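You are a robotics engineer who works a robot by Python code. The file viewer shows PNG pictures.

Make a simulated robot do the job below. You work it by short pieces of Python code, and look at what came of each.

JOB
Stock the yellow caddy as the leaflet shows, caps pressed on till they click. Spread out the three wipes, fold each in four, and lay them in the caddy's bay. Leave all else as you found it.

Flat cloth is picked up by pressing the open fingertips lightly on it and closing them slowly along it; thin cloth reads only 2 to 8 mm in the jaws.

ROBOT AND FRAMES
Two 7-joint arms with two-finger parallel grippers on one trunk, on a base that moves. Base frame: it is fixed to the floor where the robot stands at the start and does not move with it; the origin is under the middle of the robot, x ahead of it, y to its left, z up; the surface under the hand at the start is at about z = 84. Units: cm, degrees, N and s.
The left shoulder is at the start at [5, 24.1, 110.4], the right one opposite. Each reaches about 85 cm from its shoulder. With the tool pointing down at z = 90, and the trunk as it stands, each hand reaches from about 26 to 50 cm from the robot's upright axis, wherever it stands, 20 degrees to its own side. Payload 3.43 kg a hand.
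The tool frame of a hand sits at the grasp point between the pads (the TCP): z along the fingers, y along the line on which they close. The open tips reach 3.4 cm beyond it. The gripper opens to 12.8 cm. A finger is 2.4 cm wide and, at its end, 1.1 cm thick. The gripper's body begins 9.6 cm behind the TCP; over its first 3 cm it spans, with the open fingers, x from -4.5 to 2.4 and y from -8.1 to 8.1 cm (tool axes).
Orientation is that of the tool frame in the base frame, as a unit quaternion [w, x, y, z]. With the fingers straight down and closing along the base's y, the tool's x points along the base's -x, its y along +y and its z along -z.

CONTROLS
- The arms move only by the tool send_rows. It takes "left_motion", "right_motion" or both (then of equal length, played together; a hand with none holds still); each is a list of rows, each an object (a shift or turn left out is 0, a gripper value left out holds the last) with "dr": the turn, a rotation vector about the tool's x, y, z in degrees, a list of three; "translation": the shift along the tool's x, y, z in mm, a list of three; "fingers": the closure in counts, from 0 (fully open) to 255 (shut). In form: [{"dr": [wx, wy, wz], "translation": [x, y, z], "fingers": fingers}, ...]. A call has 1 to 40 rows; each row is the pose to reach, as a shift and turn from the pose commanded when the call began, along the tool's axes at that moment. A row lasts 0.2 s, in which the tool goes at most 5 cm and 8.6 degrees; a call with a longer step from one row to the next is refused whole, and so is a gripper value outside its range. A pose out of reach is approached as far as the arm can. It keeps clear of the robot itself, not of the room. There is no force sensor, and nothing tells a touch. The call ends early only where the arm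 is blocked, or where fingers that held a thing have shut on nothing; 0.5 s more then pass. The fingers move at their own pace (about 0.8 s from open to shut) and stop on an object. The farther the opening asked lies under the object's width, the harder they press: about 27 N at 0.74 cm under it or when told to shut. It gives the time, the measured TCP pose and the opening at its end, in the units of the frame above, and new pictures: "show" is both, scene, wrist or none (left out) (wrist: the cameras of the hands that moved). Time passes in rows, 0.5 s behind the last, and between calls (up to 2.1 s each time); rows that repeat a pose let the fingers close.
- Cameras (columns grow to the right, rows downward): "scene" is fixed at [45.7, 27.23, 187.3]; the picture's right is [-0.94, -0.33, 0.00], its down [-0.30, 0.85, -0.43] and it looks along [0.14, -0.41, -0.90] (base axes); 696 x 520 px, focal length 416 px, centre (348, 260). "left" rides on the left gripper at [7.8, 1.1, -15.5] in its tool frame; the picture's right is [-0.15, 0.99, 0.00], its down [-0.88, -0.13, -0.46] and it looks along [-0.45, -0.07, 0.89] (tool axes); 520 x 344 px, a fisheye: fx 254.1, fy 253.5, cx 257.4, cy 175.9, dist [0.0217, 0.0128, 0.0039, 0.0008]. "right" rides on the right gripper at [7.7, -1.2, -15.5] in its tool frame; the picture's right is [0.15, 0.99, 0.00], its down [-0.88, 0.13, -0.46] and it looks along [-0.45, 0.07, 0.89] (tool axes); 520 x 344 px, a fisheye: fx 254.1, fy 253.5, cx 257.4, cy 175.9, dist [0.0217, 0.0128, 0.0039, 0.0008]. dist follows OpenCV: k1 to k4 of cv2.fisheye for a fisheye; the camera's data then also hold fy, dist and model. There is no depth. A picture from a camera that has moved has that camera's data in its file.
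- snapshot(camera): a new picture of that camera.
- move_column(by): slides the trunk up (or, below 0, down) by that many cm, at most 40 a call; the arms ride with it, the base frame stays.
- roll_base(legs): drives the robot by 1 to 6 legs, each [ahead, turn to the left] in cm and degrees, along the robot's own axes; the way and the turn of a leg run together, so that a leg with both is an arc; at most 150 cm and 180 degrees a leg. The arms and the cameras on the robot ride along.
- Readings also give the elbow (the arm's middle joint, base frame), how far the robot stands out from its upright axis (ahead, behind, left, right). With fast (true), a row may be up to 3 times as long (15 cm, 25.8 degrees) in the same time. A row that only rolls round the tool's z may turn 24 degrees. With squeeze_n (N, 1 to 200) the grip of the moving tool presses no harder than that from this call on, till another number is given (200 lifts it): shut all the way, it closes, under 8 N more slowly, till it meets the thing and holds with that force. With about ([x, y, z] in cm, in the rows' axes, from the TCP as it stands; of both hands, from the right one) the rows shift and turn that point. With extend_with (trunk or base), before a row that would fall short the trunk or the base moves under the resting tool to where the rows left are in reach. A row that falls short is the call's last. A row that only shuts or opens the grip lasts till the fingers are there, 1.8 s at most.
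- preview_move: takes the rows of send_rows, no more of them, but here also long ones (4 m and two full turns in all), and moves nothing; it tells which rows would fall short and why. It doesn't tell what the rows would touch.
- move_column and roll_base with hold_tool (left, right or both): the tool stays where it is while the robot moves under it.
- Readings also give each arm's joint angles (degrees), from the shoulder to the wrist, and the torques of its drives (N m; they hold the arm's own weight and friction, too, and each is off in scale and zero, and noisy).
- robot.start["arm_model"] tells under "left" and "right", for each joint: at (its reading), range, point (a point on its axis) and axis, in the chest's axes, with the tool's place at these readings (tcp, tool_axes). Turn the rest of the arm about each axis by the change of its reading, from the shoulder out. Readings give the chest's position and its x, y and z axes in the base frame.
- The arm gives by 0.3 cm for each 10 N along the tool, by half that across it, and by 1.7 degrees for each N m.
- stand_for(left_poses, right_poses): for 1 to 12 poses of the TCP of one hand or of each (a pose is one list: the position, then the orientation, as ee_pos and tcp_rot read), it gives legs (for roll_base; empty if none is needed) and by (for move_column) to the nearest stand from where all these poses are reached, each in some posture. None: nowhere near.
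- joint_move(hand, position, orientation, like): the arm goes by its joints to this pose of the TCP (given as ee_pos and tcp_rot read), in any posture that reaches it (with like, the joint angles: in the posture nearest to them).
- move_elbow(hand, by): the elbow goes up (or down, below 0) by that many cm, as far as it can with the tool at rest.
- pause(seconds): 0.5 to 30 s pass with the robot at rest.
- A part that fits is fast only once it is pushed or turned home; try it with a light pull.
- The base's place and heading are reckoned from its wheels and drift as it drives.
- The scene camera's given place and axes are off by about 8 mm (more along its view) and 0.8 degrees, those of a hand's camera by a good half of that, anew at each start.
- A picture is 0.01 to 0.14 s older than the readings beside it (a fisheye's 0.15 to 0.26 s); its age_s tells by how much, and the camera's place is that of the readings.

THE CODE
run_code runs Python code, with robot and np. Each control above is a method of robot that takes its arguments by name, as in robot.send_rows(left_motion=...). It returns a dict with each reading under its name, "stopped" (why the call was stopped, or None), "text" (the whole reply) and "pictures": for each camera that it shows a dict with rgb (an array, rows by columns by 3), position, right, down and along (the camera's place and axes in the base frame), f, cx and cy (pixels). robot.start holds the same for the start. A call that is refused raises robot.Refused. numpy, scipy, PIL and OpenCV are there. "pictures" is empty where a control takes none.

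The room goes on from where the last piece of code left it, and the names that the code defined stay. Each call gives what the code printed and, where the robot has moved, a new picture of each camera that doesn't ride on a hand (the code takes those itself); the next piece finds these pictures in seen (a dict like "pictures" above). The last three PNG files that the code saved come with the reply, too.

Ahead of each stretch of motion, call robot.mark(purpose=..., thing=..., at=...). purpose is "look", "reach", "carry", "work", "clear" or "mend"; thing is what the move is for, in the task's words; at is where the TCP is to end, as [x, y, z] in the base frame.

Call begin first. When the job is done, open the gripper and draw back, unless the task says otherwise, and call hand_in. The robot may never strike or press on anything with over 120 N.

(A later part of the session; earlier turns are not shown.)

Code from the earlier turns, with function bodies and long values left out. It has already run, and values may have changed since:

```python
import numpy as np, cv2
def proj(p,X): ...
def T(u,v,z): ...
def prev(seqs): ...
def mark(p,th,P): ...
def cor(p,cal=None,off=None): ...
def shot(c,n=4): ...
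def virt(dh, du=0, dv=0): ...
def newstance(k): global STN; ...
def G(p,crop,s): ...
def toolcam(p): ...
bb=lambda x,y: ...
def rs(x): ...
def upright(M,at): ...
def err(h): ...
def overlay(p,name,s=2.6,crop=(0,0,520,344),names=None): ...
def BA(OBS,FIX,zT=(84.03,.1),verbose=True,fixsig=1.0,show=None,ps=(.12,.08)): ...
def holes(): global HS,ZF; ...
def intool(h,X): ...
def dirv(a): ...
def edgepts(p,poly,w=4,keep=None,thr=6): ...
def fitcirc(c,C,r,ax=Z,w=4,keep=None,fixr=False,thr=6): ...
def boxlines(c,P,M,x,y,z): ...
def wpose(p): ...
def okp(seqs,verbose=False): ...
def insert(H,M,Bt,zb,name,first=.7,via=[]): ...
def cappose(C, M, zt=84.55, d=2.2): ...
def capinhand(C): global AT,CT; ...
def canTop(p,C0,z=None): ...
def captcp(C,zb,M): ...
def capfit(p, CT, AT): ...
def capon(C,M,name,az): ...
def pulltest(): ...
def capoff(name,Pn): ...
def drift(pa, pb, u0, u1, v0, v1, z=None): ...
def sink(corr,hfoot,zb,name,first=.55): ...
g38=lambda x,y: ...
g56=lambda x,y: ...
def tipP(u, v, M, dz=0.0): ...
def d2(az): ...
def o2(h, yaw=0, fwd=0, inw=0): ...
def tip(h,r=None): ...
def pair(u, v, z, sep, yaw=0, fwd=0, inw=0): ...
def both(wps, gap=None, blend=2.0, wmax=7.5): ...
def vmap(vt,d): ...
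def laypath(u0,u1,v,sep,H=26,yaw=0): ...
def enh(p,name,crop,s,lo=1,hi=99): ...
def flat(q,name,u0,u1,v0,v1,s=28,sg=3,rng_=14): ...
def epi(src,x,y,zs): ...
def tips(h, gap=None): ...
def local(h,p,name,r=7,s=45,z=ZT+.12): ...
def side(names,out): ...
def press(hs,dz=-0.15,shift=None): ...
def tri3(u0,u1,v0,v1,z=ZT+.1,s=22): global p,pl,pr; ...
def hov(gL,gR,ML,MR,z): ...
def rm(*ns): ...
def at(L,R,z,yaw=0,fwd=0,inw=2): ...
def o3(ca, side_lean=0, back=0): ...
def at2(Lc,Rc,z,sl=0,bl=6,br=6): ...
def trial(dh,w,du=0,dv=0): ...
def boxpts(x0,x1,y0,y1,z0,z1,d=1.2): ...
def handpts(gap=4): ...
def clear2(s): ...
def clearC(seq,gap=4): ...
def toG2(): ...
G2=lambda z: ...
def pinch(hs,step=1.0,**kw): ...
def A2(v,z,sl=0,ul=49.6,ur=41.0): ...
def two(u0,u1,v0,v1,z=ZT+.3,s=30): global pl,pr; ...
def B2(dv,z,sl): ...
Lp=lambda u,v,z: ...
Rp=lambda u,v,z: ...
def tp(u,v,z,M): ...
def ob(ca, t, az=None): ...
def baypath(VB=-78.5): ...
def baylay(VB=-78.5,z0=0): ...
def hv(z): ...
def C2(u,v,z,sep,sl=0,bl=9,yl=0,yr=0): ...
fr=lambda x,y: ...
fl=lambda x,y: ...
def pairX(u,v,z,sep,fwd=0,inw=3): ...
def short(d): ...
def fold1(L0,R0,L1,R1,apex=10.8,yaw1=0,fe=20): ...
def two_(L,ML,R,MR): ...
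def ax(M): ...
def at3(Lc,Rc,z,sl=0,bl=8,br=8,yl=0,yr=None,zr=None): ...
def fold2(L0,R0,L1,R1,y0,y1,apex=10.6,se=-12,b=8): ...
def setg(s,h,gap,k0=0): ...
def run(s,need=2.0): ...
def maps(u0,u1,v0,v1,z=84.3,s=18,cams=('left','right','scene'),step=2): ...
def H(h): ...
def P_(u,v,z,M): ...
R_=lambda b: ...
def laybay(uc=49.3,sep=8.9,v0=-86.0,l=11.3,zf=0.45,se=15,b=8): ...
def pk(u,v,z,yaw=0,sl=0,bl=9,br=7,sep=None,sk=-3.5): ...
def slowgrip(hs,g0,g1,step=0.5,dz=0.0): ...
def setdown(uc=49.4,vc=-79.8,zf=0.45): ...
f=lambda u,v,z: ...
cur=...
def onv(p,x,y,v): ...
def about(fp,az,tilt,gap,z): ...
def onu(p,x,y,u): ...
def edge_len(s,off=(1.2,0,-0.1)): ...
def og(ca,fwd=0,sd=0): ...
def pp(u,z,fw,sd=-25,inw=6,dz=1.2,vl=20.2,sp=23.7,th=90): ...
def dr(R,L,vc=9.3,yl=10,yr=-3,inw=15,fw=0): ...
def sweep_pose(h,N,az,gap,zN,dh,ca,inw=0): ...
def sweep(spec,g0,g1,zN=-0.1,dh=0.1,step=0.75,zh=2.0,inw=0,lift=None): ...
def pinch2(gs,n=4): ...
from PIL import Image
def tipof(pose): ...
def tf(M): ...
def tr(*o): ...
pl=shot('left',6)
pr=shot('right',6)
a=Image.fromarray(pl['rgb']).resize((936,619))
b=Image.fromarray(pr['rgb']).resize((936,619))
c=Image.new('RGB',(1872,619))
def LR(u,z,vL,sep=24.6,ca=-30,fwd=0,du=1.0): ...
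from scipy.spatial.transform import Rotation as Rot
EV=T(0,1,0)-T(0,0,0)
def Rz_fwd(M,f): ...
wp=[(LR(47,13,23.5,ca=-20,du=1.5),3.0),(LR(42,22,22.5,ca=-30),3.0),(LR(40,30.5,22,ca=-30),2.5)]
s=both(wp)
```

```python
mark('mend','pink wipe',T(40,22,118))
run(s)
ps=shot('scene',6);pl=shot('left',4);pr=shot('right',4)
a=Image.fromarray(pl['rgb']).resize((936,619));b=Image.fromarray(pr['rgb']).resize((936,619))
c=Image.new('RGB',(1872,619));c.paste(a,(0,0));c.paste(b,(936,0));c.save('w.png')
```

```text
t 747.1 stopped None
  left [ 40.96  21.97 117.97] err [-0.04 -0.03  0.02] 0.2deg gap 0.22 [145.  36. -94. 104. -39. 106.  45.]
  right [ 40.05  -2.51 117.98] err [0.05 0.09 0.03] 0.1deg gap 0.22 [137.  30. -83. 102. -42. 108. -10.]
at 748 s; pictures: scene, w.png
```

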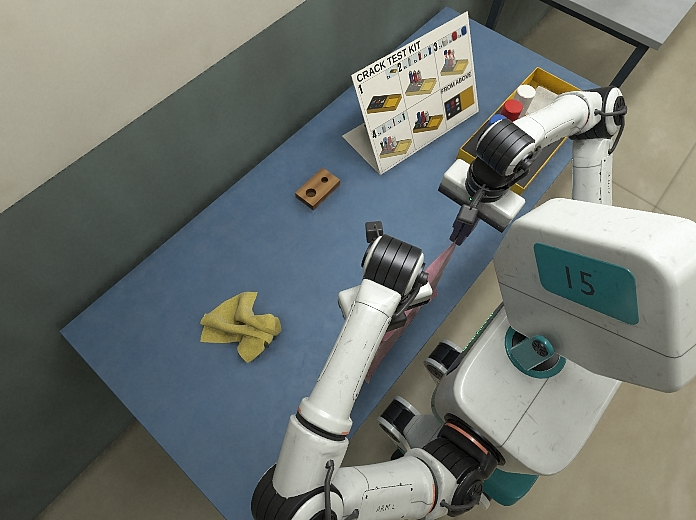

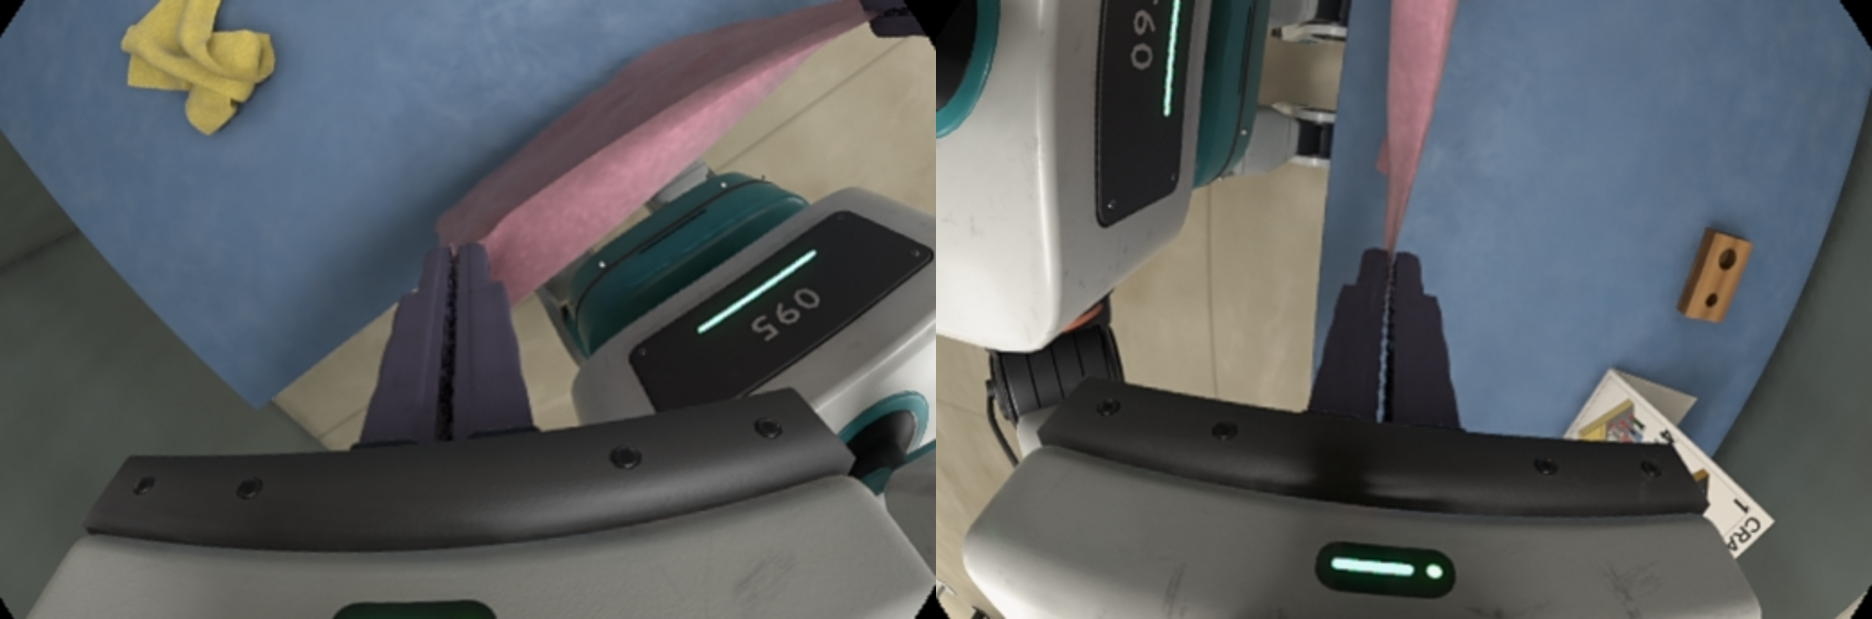

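```python
wp=[(LR(42,27.6,22,24.5,ca=-35,du=0.8),2.0),(LR(48.5,24.6,22,24.4,ca=-45,du=0.6),2.0),(LR(53,21.3,22,24.3,ca=-55,fwd=3,du=0.5),2.2),(LR(59.5,15.5,22,24.3,ca=-60,fwd=9,du=0.5),2.4),(LR(65,8.5,22,24.3,ca=-60,fwd=14,du=0.5),2.0)]
s=both(wp); print(clear2(s))
mark('mend','pink wipe',T(65,22,96))
run(s)
maps(35,72,-10,35,z=84.2,cams=('scene','left','right'),s=14)
a=Image.fromarray(pl['rgb']).resize((936,619));b=Image.fromarray(pr['rgb']).resize((936,619))
c=Image.new('RGB',(1872,619));c.paste(a,(0,0));c.paste(b,(936,0));c.save('w.png')
```

```text
[5.5 5.6 5.6 5.7 5.6 5.1 4.6 4.  3.7 3.6 3.5 3.5 3.5 3.5 3.5 3.5 3.5 3.5]
t 752.3 stopped None
  left [64.67 22.   95.81] err [-0.01  0.   -0.04] 0.1deg gap 0.22 [ 113.   32. -106.   95.  -84.   79.    2.]
  right [64.25 -2.17 95.8 ] err [ 0.07  0.13 -0.05] 0.5deg gap 0.22 [ 110.   25. -102.   91.  -84.   80.  -28.]
at 752 s; pictures: scene, abc.png, w.png
```

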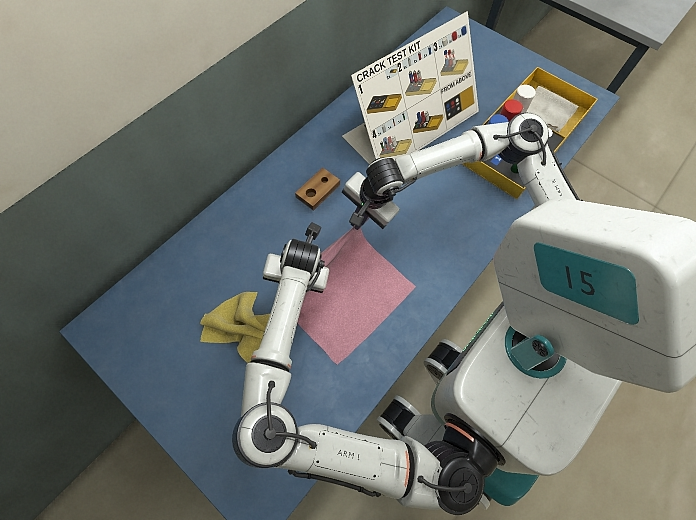

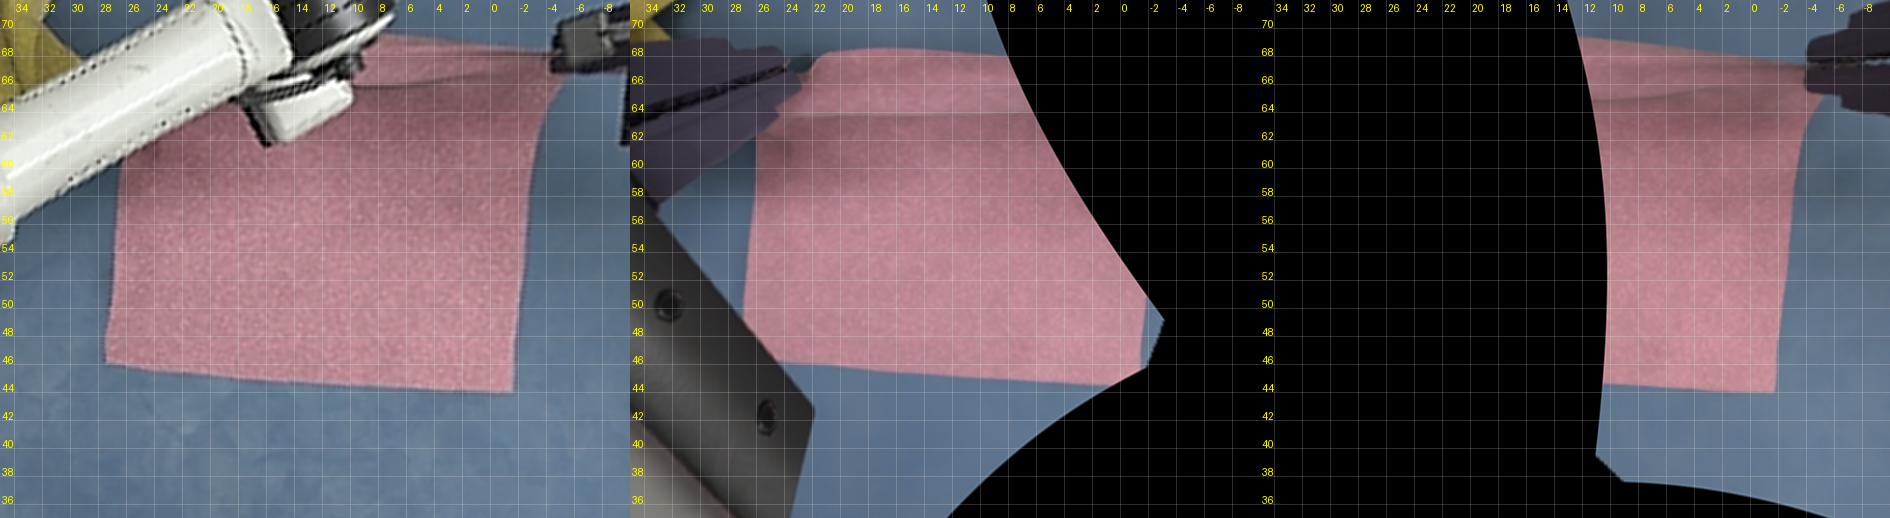

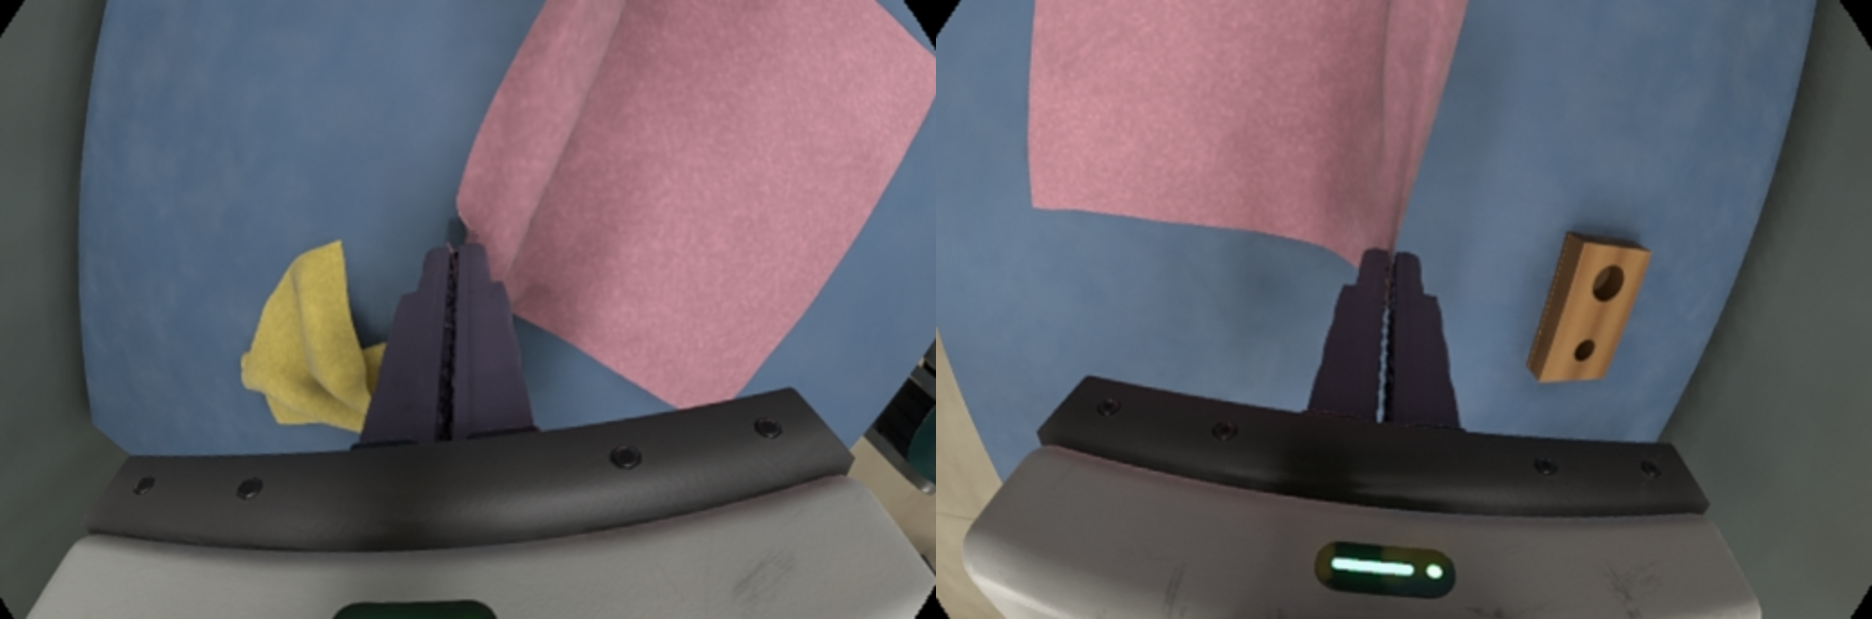

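```python
def LR2(L,R,z,ca,fwd,yr=-4):
    return two_((L[0],L[1],z),Rz_fwd(og(ca,0,0),fwd),(R[0],R[1],z),o2('right',yr,fwd,0))
wp=[(LR2((59.8,22.9),(58.3,-1.3),10.8,-75,10,-2),2.2),(LR2((52.6,23.4),(50.9,-0.8),6.9,-88,14),2.2),(LR2((49.0,23.7),(47.3,-0.5),1.4,-94,20),1.5)]
s=both(wp); print(clear2(s))
mark('work','pink wipe',T(47.3,-0.5,88.6))
run(s)
maps(38,66,-8,32,z=84.4,cams=('scene','left','right'),s=16)
a=Image.fromarray(pl['rgb']).resize((936,619));b=Image.fromarray(pr['rgb']).resize((936,619))
c=Image.new('RGB',(1872,619));c.paste(a,(0,0));c.paste(b,(936,0));c.save('w.png')
```

```text
[3.4 3.2 3.1 3.1 2.9 2.9 3.  3.  3.  3.1 3.1 3.1 3.1 3.1]
t 755.3 stopped None
  left [47.81 23.63 88.72] err [-0.03 -0.07  0.08] 0.4deg gap 0.22 [ 113.   45. -112.  140. -104.   76.    4.]
  right [46.22 -0.31 88.72] err [0.08 0.11 0.08] 0.4deg gap 0.22 [ 112.   26. -108.  134. -101.   77.   21.]
at 755 s; pictures: scene, abc.png, w.png
```

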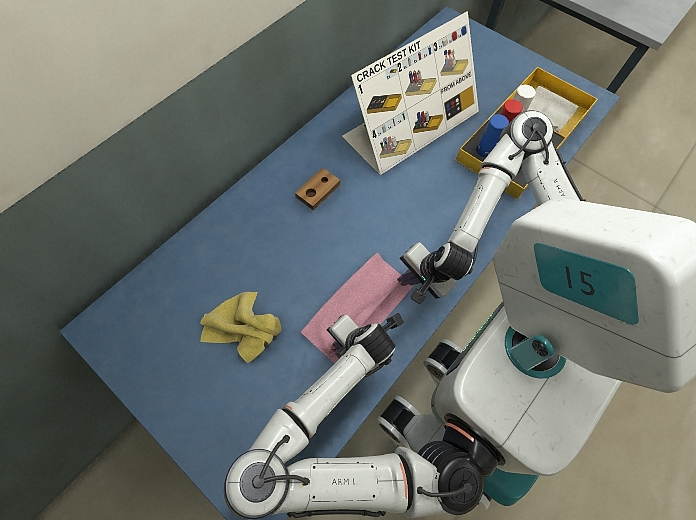

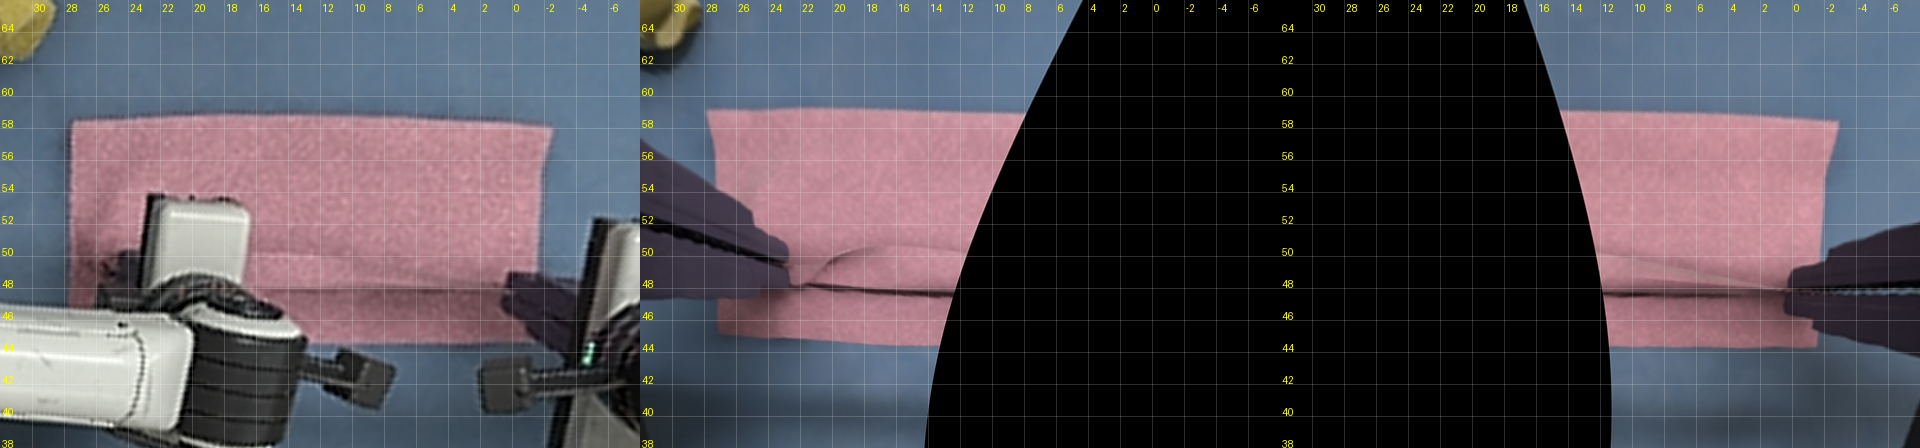

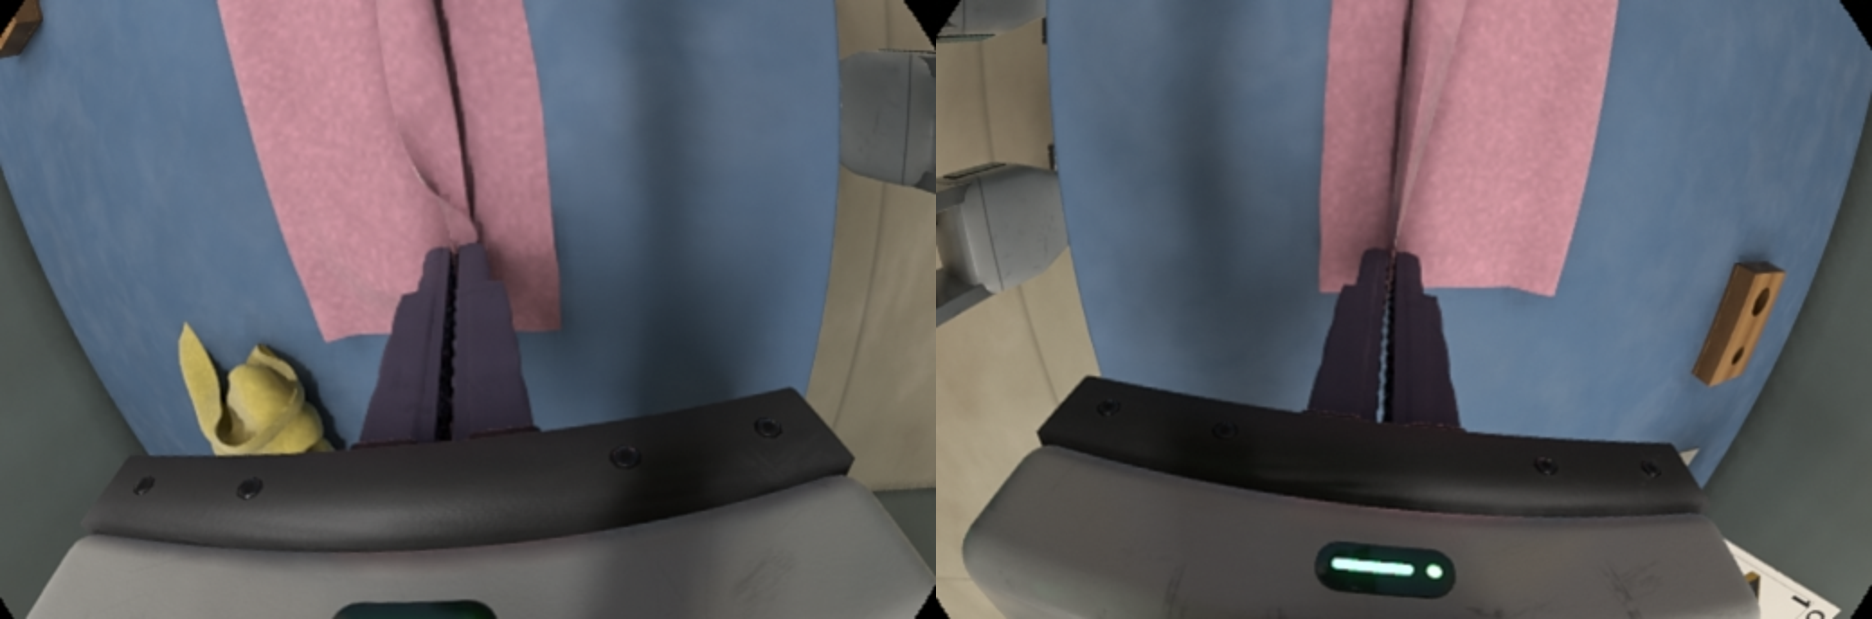

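```python
mark('work','pink wipe',T(43,-0.3,88.5))
s=both([(LR2((48.9,23.6),(47.3,-0.4),1.1,-92,12),1.0)])
setg(s,'left',2.4);setg(s,'right',2.4)
run(s)
s=both([(LR2((47.5,23.4),(46.2,-0.3),0.9,-92,6),1.0),(LR2((43.6,23.4),(42.8,-0.3),0.9,-91,2),1.0),(LR2((43.2,23.4),(42.6,-0.3),4.5,-91,2),1.8)],blend=0.8)
run(s)
maps(38,66,-8,32,z=84.4,cams=('scene','left','right'),s=16)
a=Image.fromarray(pl['rgb']).resize((936,619));b=Image.fromarray(pr['rgb']).resize((936,619))
c=Image.new('RGB',(1872,619));c.paste(a,(0,0));c.paste(b,(936,0));c.save('w.png')
```

```text
t 756.4 stopped None
  left [48.17 23.62 88.53] err [-0.02  0.02  0.05] 0.2deg gap 2.41 [ 112.   45. -110.  133.  -94.   76.   -3.]
  right [46.64 -0.29 88.47] err [ 0.04  0.06 -0.01] 0.1deg gap 2.44 [ 110.   28. -107.  128.  -92.   76.   12.]
t 758.5 stopped None
  left [43.05 23.46 91.96] err [-0.03  0.06  0.01] 0.2deg gap 2.41 [ 116.   46. -105.  134.  -77.   80.   -4.]
  right [42.48 -0.3  91.97] err [ 0.   -0.01  0.02] 0.2deg gap 2.44 [ 113.   30. -101.  128.  -76.   79.    7.]
at 758 s; pictures: scene, abc.png, w.png
```

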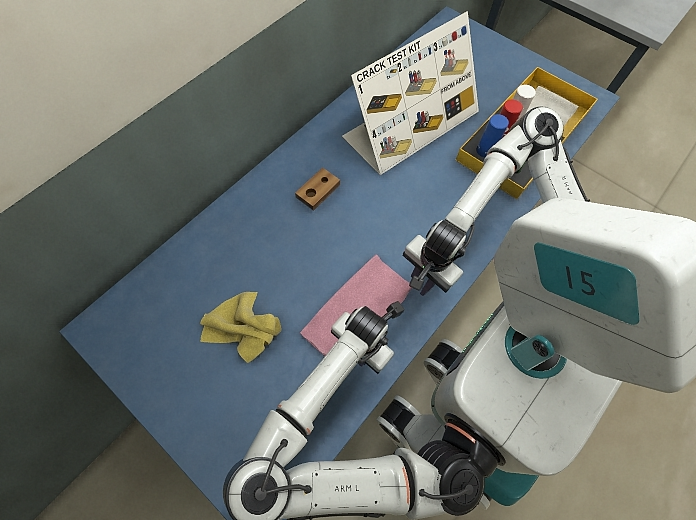

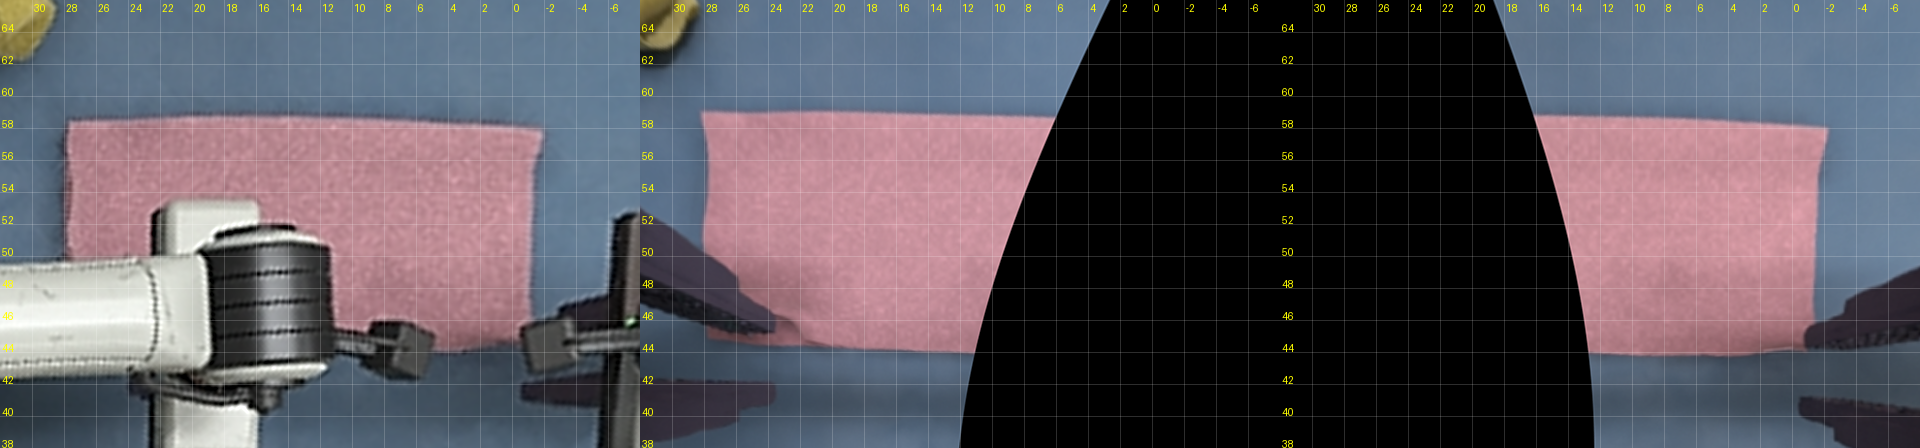

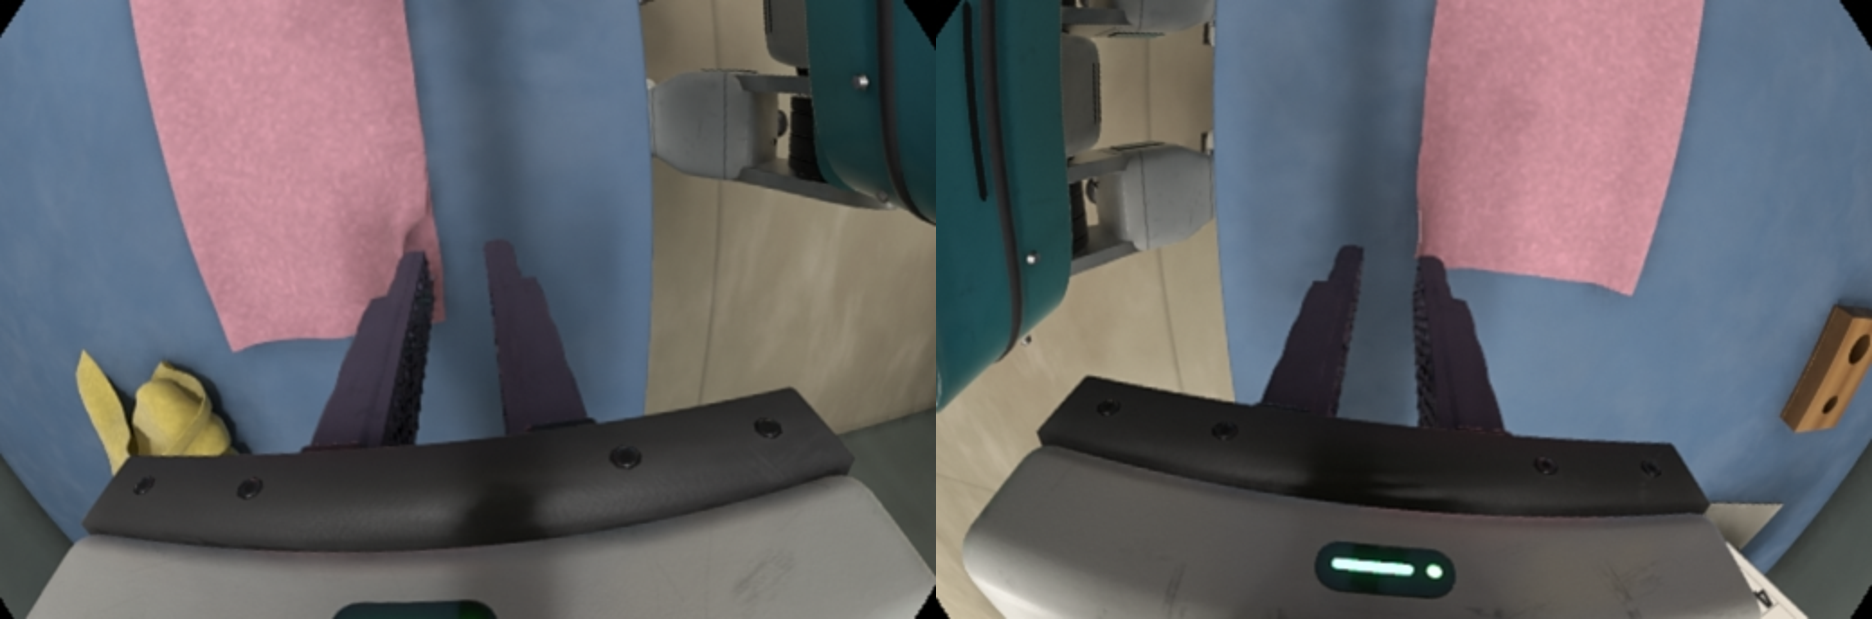

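```python
Lc=np.array([55.2,0.1]);Rc=np.array([46.3,0.4])
fin=at3(Lc,Rc,3.5,0,9,8,-2)
best=None
for mid in [two_((53,20,7),o3(-30,0,6),(44.5,0,6),o3(150,0,3)),two_((55,21,7),o3(-20,0,8),(45,0,6),o3(165,0,5))]:
  for mid2 in [two_((56,10,6),o3(-4,0,10),(46,0.3,5),o3(178,0,8))]:
    s=both([(mid,3.5),(mid2,3.5),(fin,2.5)])
    print(clear2(s),okp(s))
```

```text
[2.7 1.8 1.3 4.7 3.7 5.3 3.9 4.1 5.  4.6 2.7 0.2 2.9 4.4 4.4 4.2 3.8 3.4 3.4] True
[2.7 2.  1.7 4.9 4.4 6.  4.9 5.2 6.4 6.8 6.7 4.9 2.  3.5 4.5 4.4 4.2 3.8 3.4 3.4] True
at 758 s; pictures: scene
```

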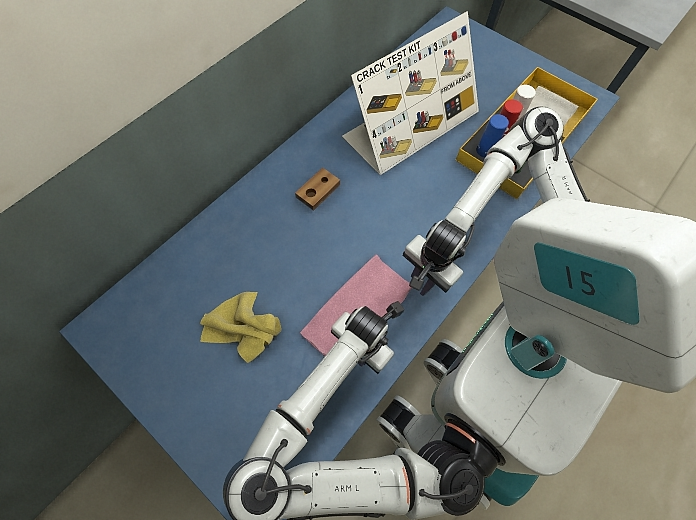

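```python
s=both([(two_((55,24.5,7),o3(-20,0,8),(44.5,-1.5,6),o3(165,0,5)),3.5),(two_((56.5,11,6),o3(-2,0,11),(45.7,0.0,5),o3(179,0,9)),3.5),(fin,2.5)])
setg(s,'left',4.2,4);setg(s,'right',4.2,4)
print(clear2(s))
mark('reach','pink wipe',T(55.2,0.1,88))
run(s)
maps(38,66,-8,32,z=84.4,cams=('scene','left','right'),s=16)
local('left',pl,'l.png',r=6,s=55,z=84.4);local('right',pr,'r.png',r=6,s=55,z=84.4)
```

```text
[ 2.9  2.5  2.5  5.8  6.3  7.9  7.8  8.3  9.8 10.9 11.2  9.6  5.9  4.   5.4  5.8  5.4  4.8  4.2  3.5  3.4]
t 763.1 stopped None
  left [55.76  0.13 90.86] err [ 0.03  0.05 -0.05] 0.4deg gap 4.2 [ 106.   -7. -108.   64.  -58.   84.   64.]
  right [45.8   0.46 90.95] err [-0.03  0.04  0.03] 0.2deg gap 4.23 [106.  29. -97. 126. -86.  83. -83.]
at 763 s; pictures: scene, abc.png, l.png, r.png
```

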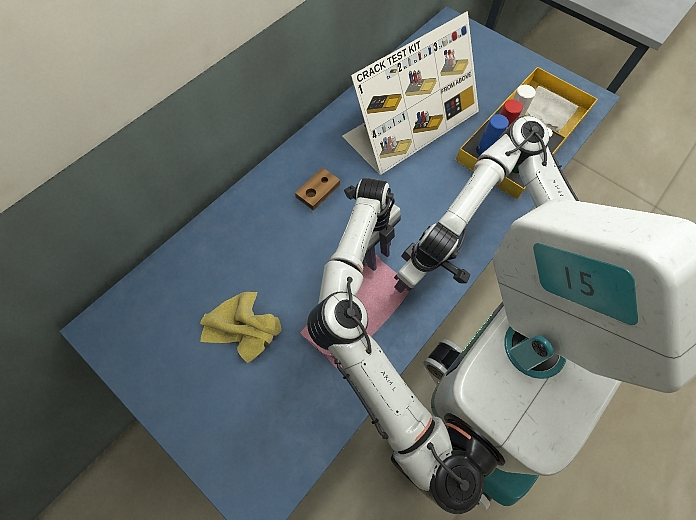

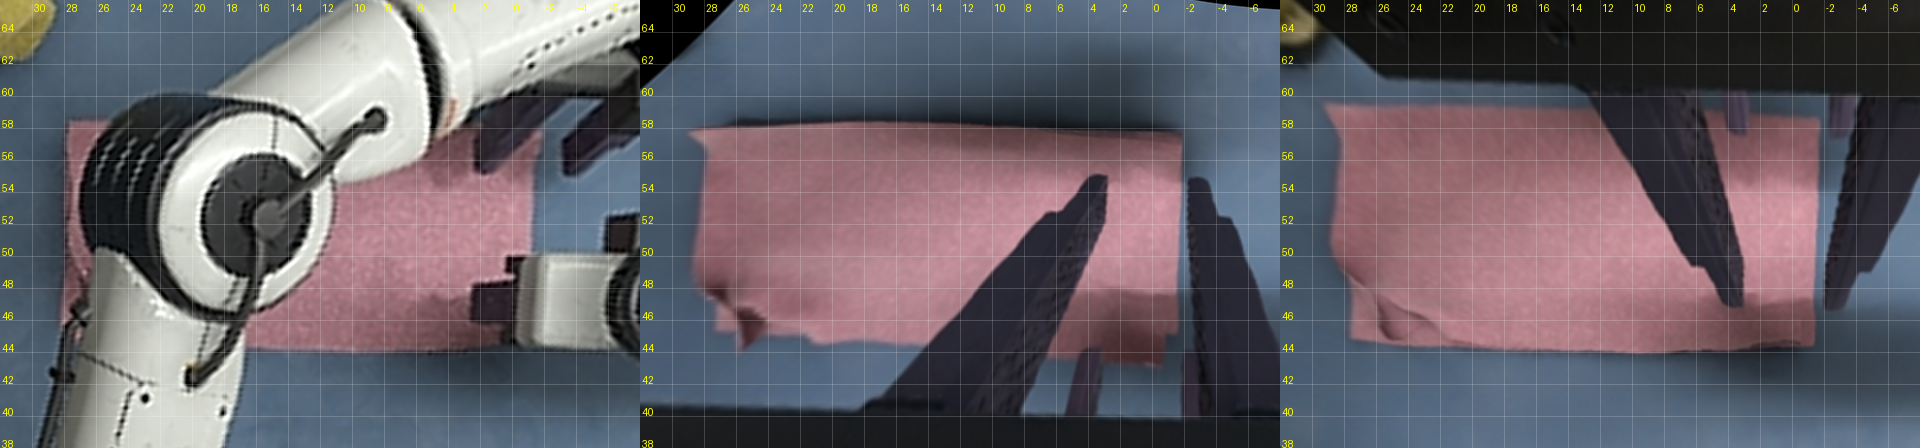

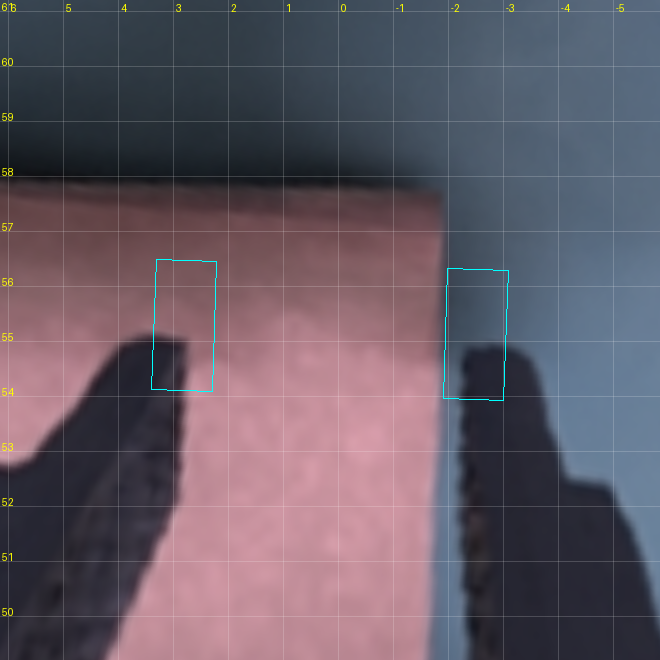

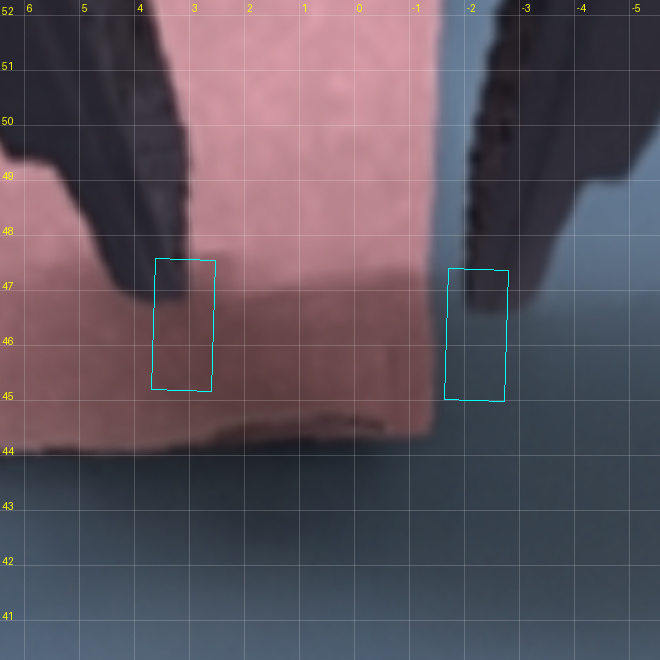

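```python
pl=shot('left',8);pr=shot('right',8)
cl,cr=cor(pl),cor(pr)
for c,n in ((cl,'l.png'),(cr,'r.png')):
    x,y=proj(c,T(46.5,25.5,0.5)) if np.ndim(proj(c,T(46.5,25.5,0.5)))==1 else proj(c,T(46.5,25.5,0.5))[0]
    print(x,y)
print(np.round(T(46.5,25.5,0.5),1))
```

```text
195.73770091503178 70.32184350266995
322.2451584972615 51.954587864409135
[52.7  6.3  0.5]
at 763 s; pictures: none, as the robot has not moved
```

```python
for c,p,n in ((cl,pl,'l.png'),(cr,pr,'r.png')):
    x,y=np.ravel(proj(c,T(46.5,25.5,84.8)))
    print(x,y); x=int(x);y=int(y)
    enh(p,n,(max(x-35,0),y-35,min(x+35,520),y+35),12)
```

```text
83.12582187473237 228.4922482745831
460.2783289703706 168.51979527831082
at 763 s; pictures: l.png, r.png
```

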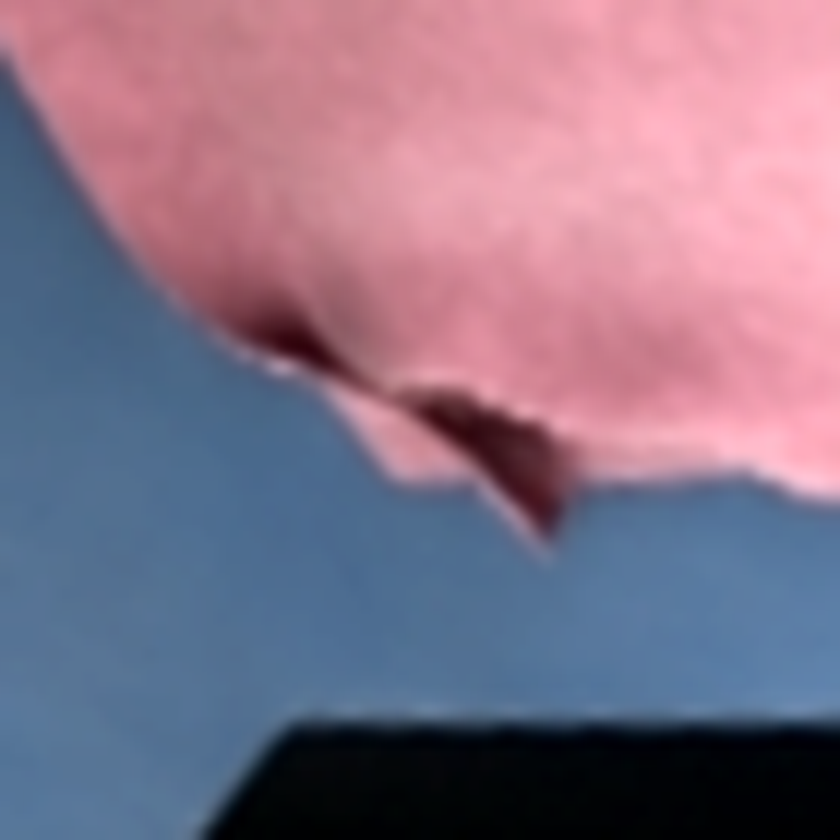

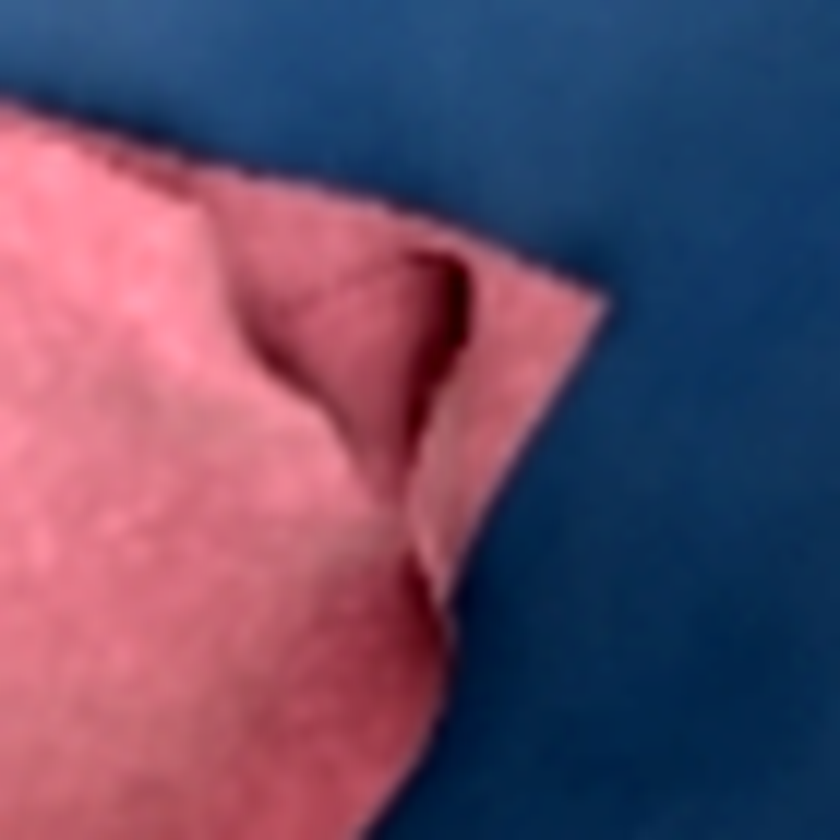

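```python
s=both([(at3(Lc+[0,-0.35],Rc+[0.2,-0.2],1.2,0,9,8,-2),1.6)])
run(s)
press(('left','right'),-0.2)
pinch2({'left':4.2,'right':4.2},4)
print(tip('left'),tip('right'),cur['left_finger_gap'],cur['right_finger_gap'])
maps(38,66,-8,32,z=84.4,cams=('scene','left','right'),s=16)
```

```text
t 764.4 stopped None
  left [55.78 -0.24 88.59] err [ 0.05  0.03 -0.02] 0.4deg gap 4.2 [ 104.   -7. -109.   63.  -59.   82.   64.]
  right [46.01  0.24 88.57] err [-0.01  0.03 -0.05] 0.2deg gap 4.23 [103.  29. -99. 126. -91.  82. -83.]
t 765.6 stopped None
  left [55.76 -0.26 87.65] err [0.03 0.01 0.25] 0.2deg gap 4.23 [ 103.   -8. -110.   63.  -59.   82.   64.]
  right [46.06  0.32 87.71] err [0.03 0.1  0.33] 0.2deg gap 4.2 [ 103.   28. -101.  126.  -92.   80.  -83.]
t 768.9 stopped None
  left [55.75 -0.21 87.65] err [0.02 0.06 0.25] 0.2deg gap 0.5 [ 104.   -7. -110.   63.  -60.   81.   64.]
  right [46.04  0.35 87.71] err [0.01 0.13 0.33] 0.4deg gap 1.06 [ 103.   29. -101.  126.  -92.   80.  -82.]
[55.21 -0.19 84.29] [46.52  0.35 84.35] 0.5 1.06
at 769 s; pictures: scene, abc.png
```

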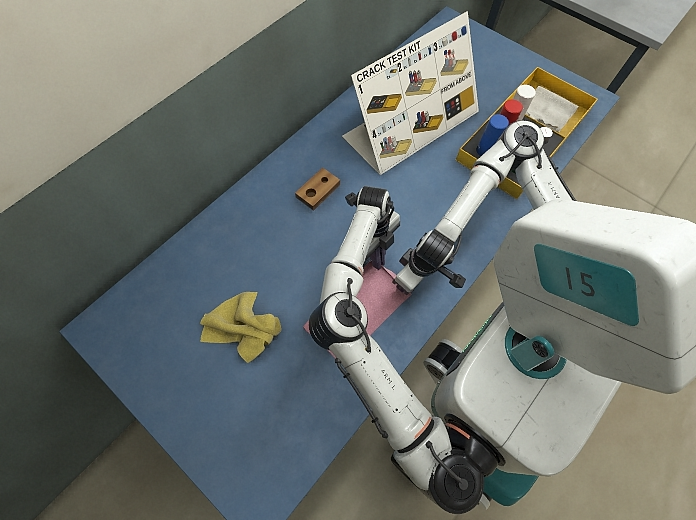

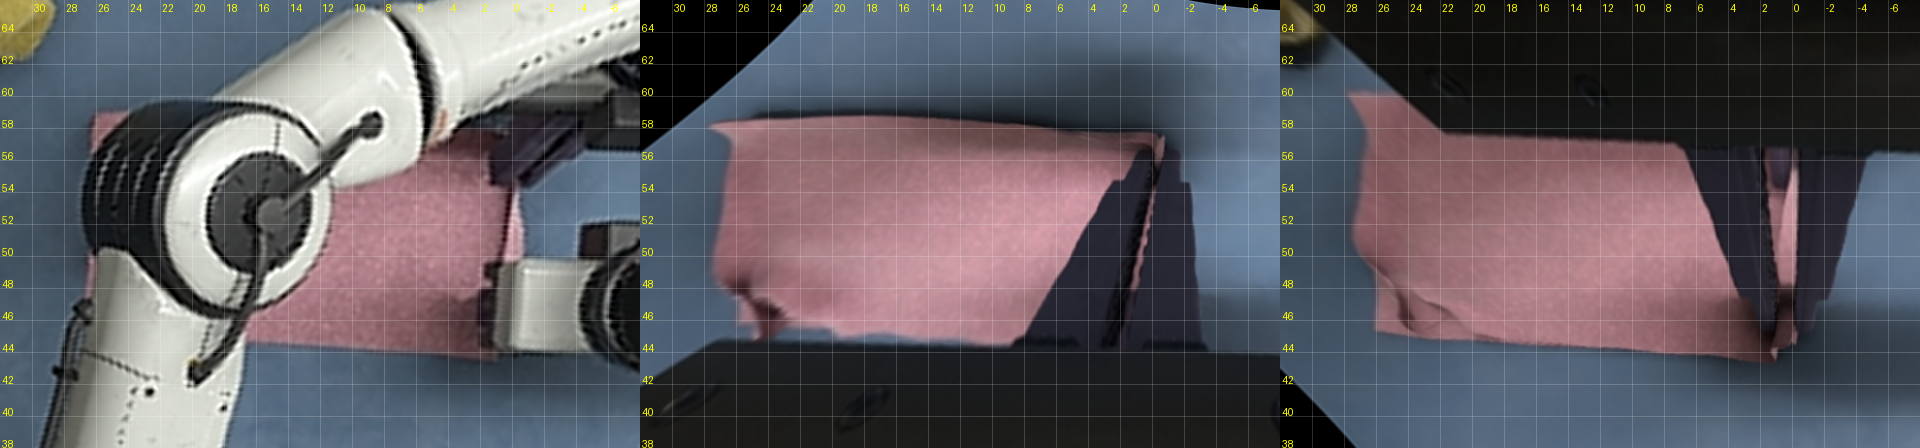

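```python
L0=np.array([55.2,-0.25]);R0=np.array([46.5,0.25]);L1=np.array([56.6,23.0]);R1=np.array([47.95,23.2])
w=fold2(L0,R0,L1,R1,-2,-1.5,apex=10.8,se=-12,b=9)
s=both(w); print(clear2(s))
mark('work','pink wipe',T(56.6,23,89))
run(s)
maps(38,66,2,36,z=84.5,cams=('scene','left','right'),s=18)
a=Image.fromarray(pl['rgb']).resize((936,619));b=Image.fromarray(pr['rgb']).resize((936,619))
c=Image.new('RGB',(1872,619));c.paste(a,(0,0));c.paste(b,(936,0));c.save('w.png')
```

```text
[3.3 3.4 3.6 3.7 3.7 3.7 3.7 3.7 3.7 3.6 3.6 3.6 3.6 3.6 3.6 3.6 3.6]
   17 right hand would fall short: row 13, 14, 15, 16, 17 (row 13: the arm would meet the robot's body; short by 0.5 cm and 0.0 degrees; no clear posture reaches the last pose 
NOT RUN False 3.3
at 769 s; pictures: scene, abc.png, w.png
```

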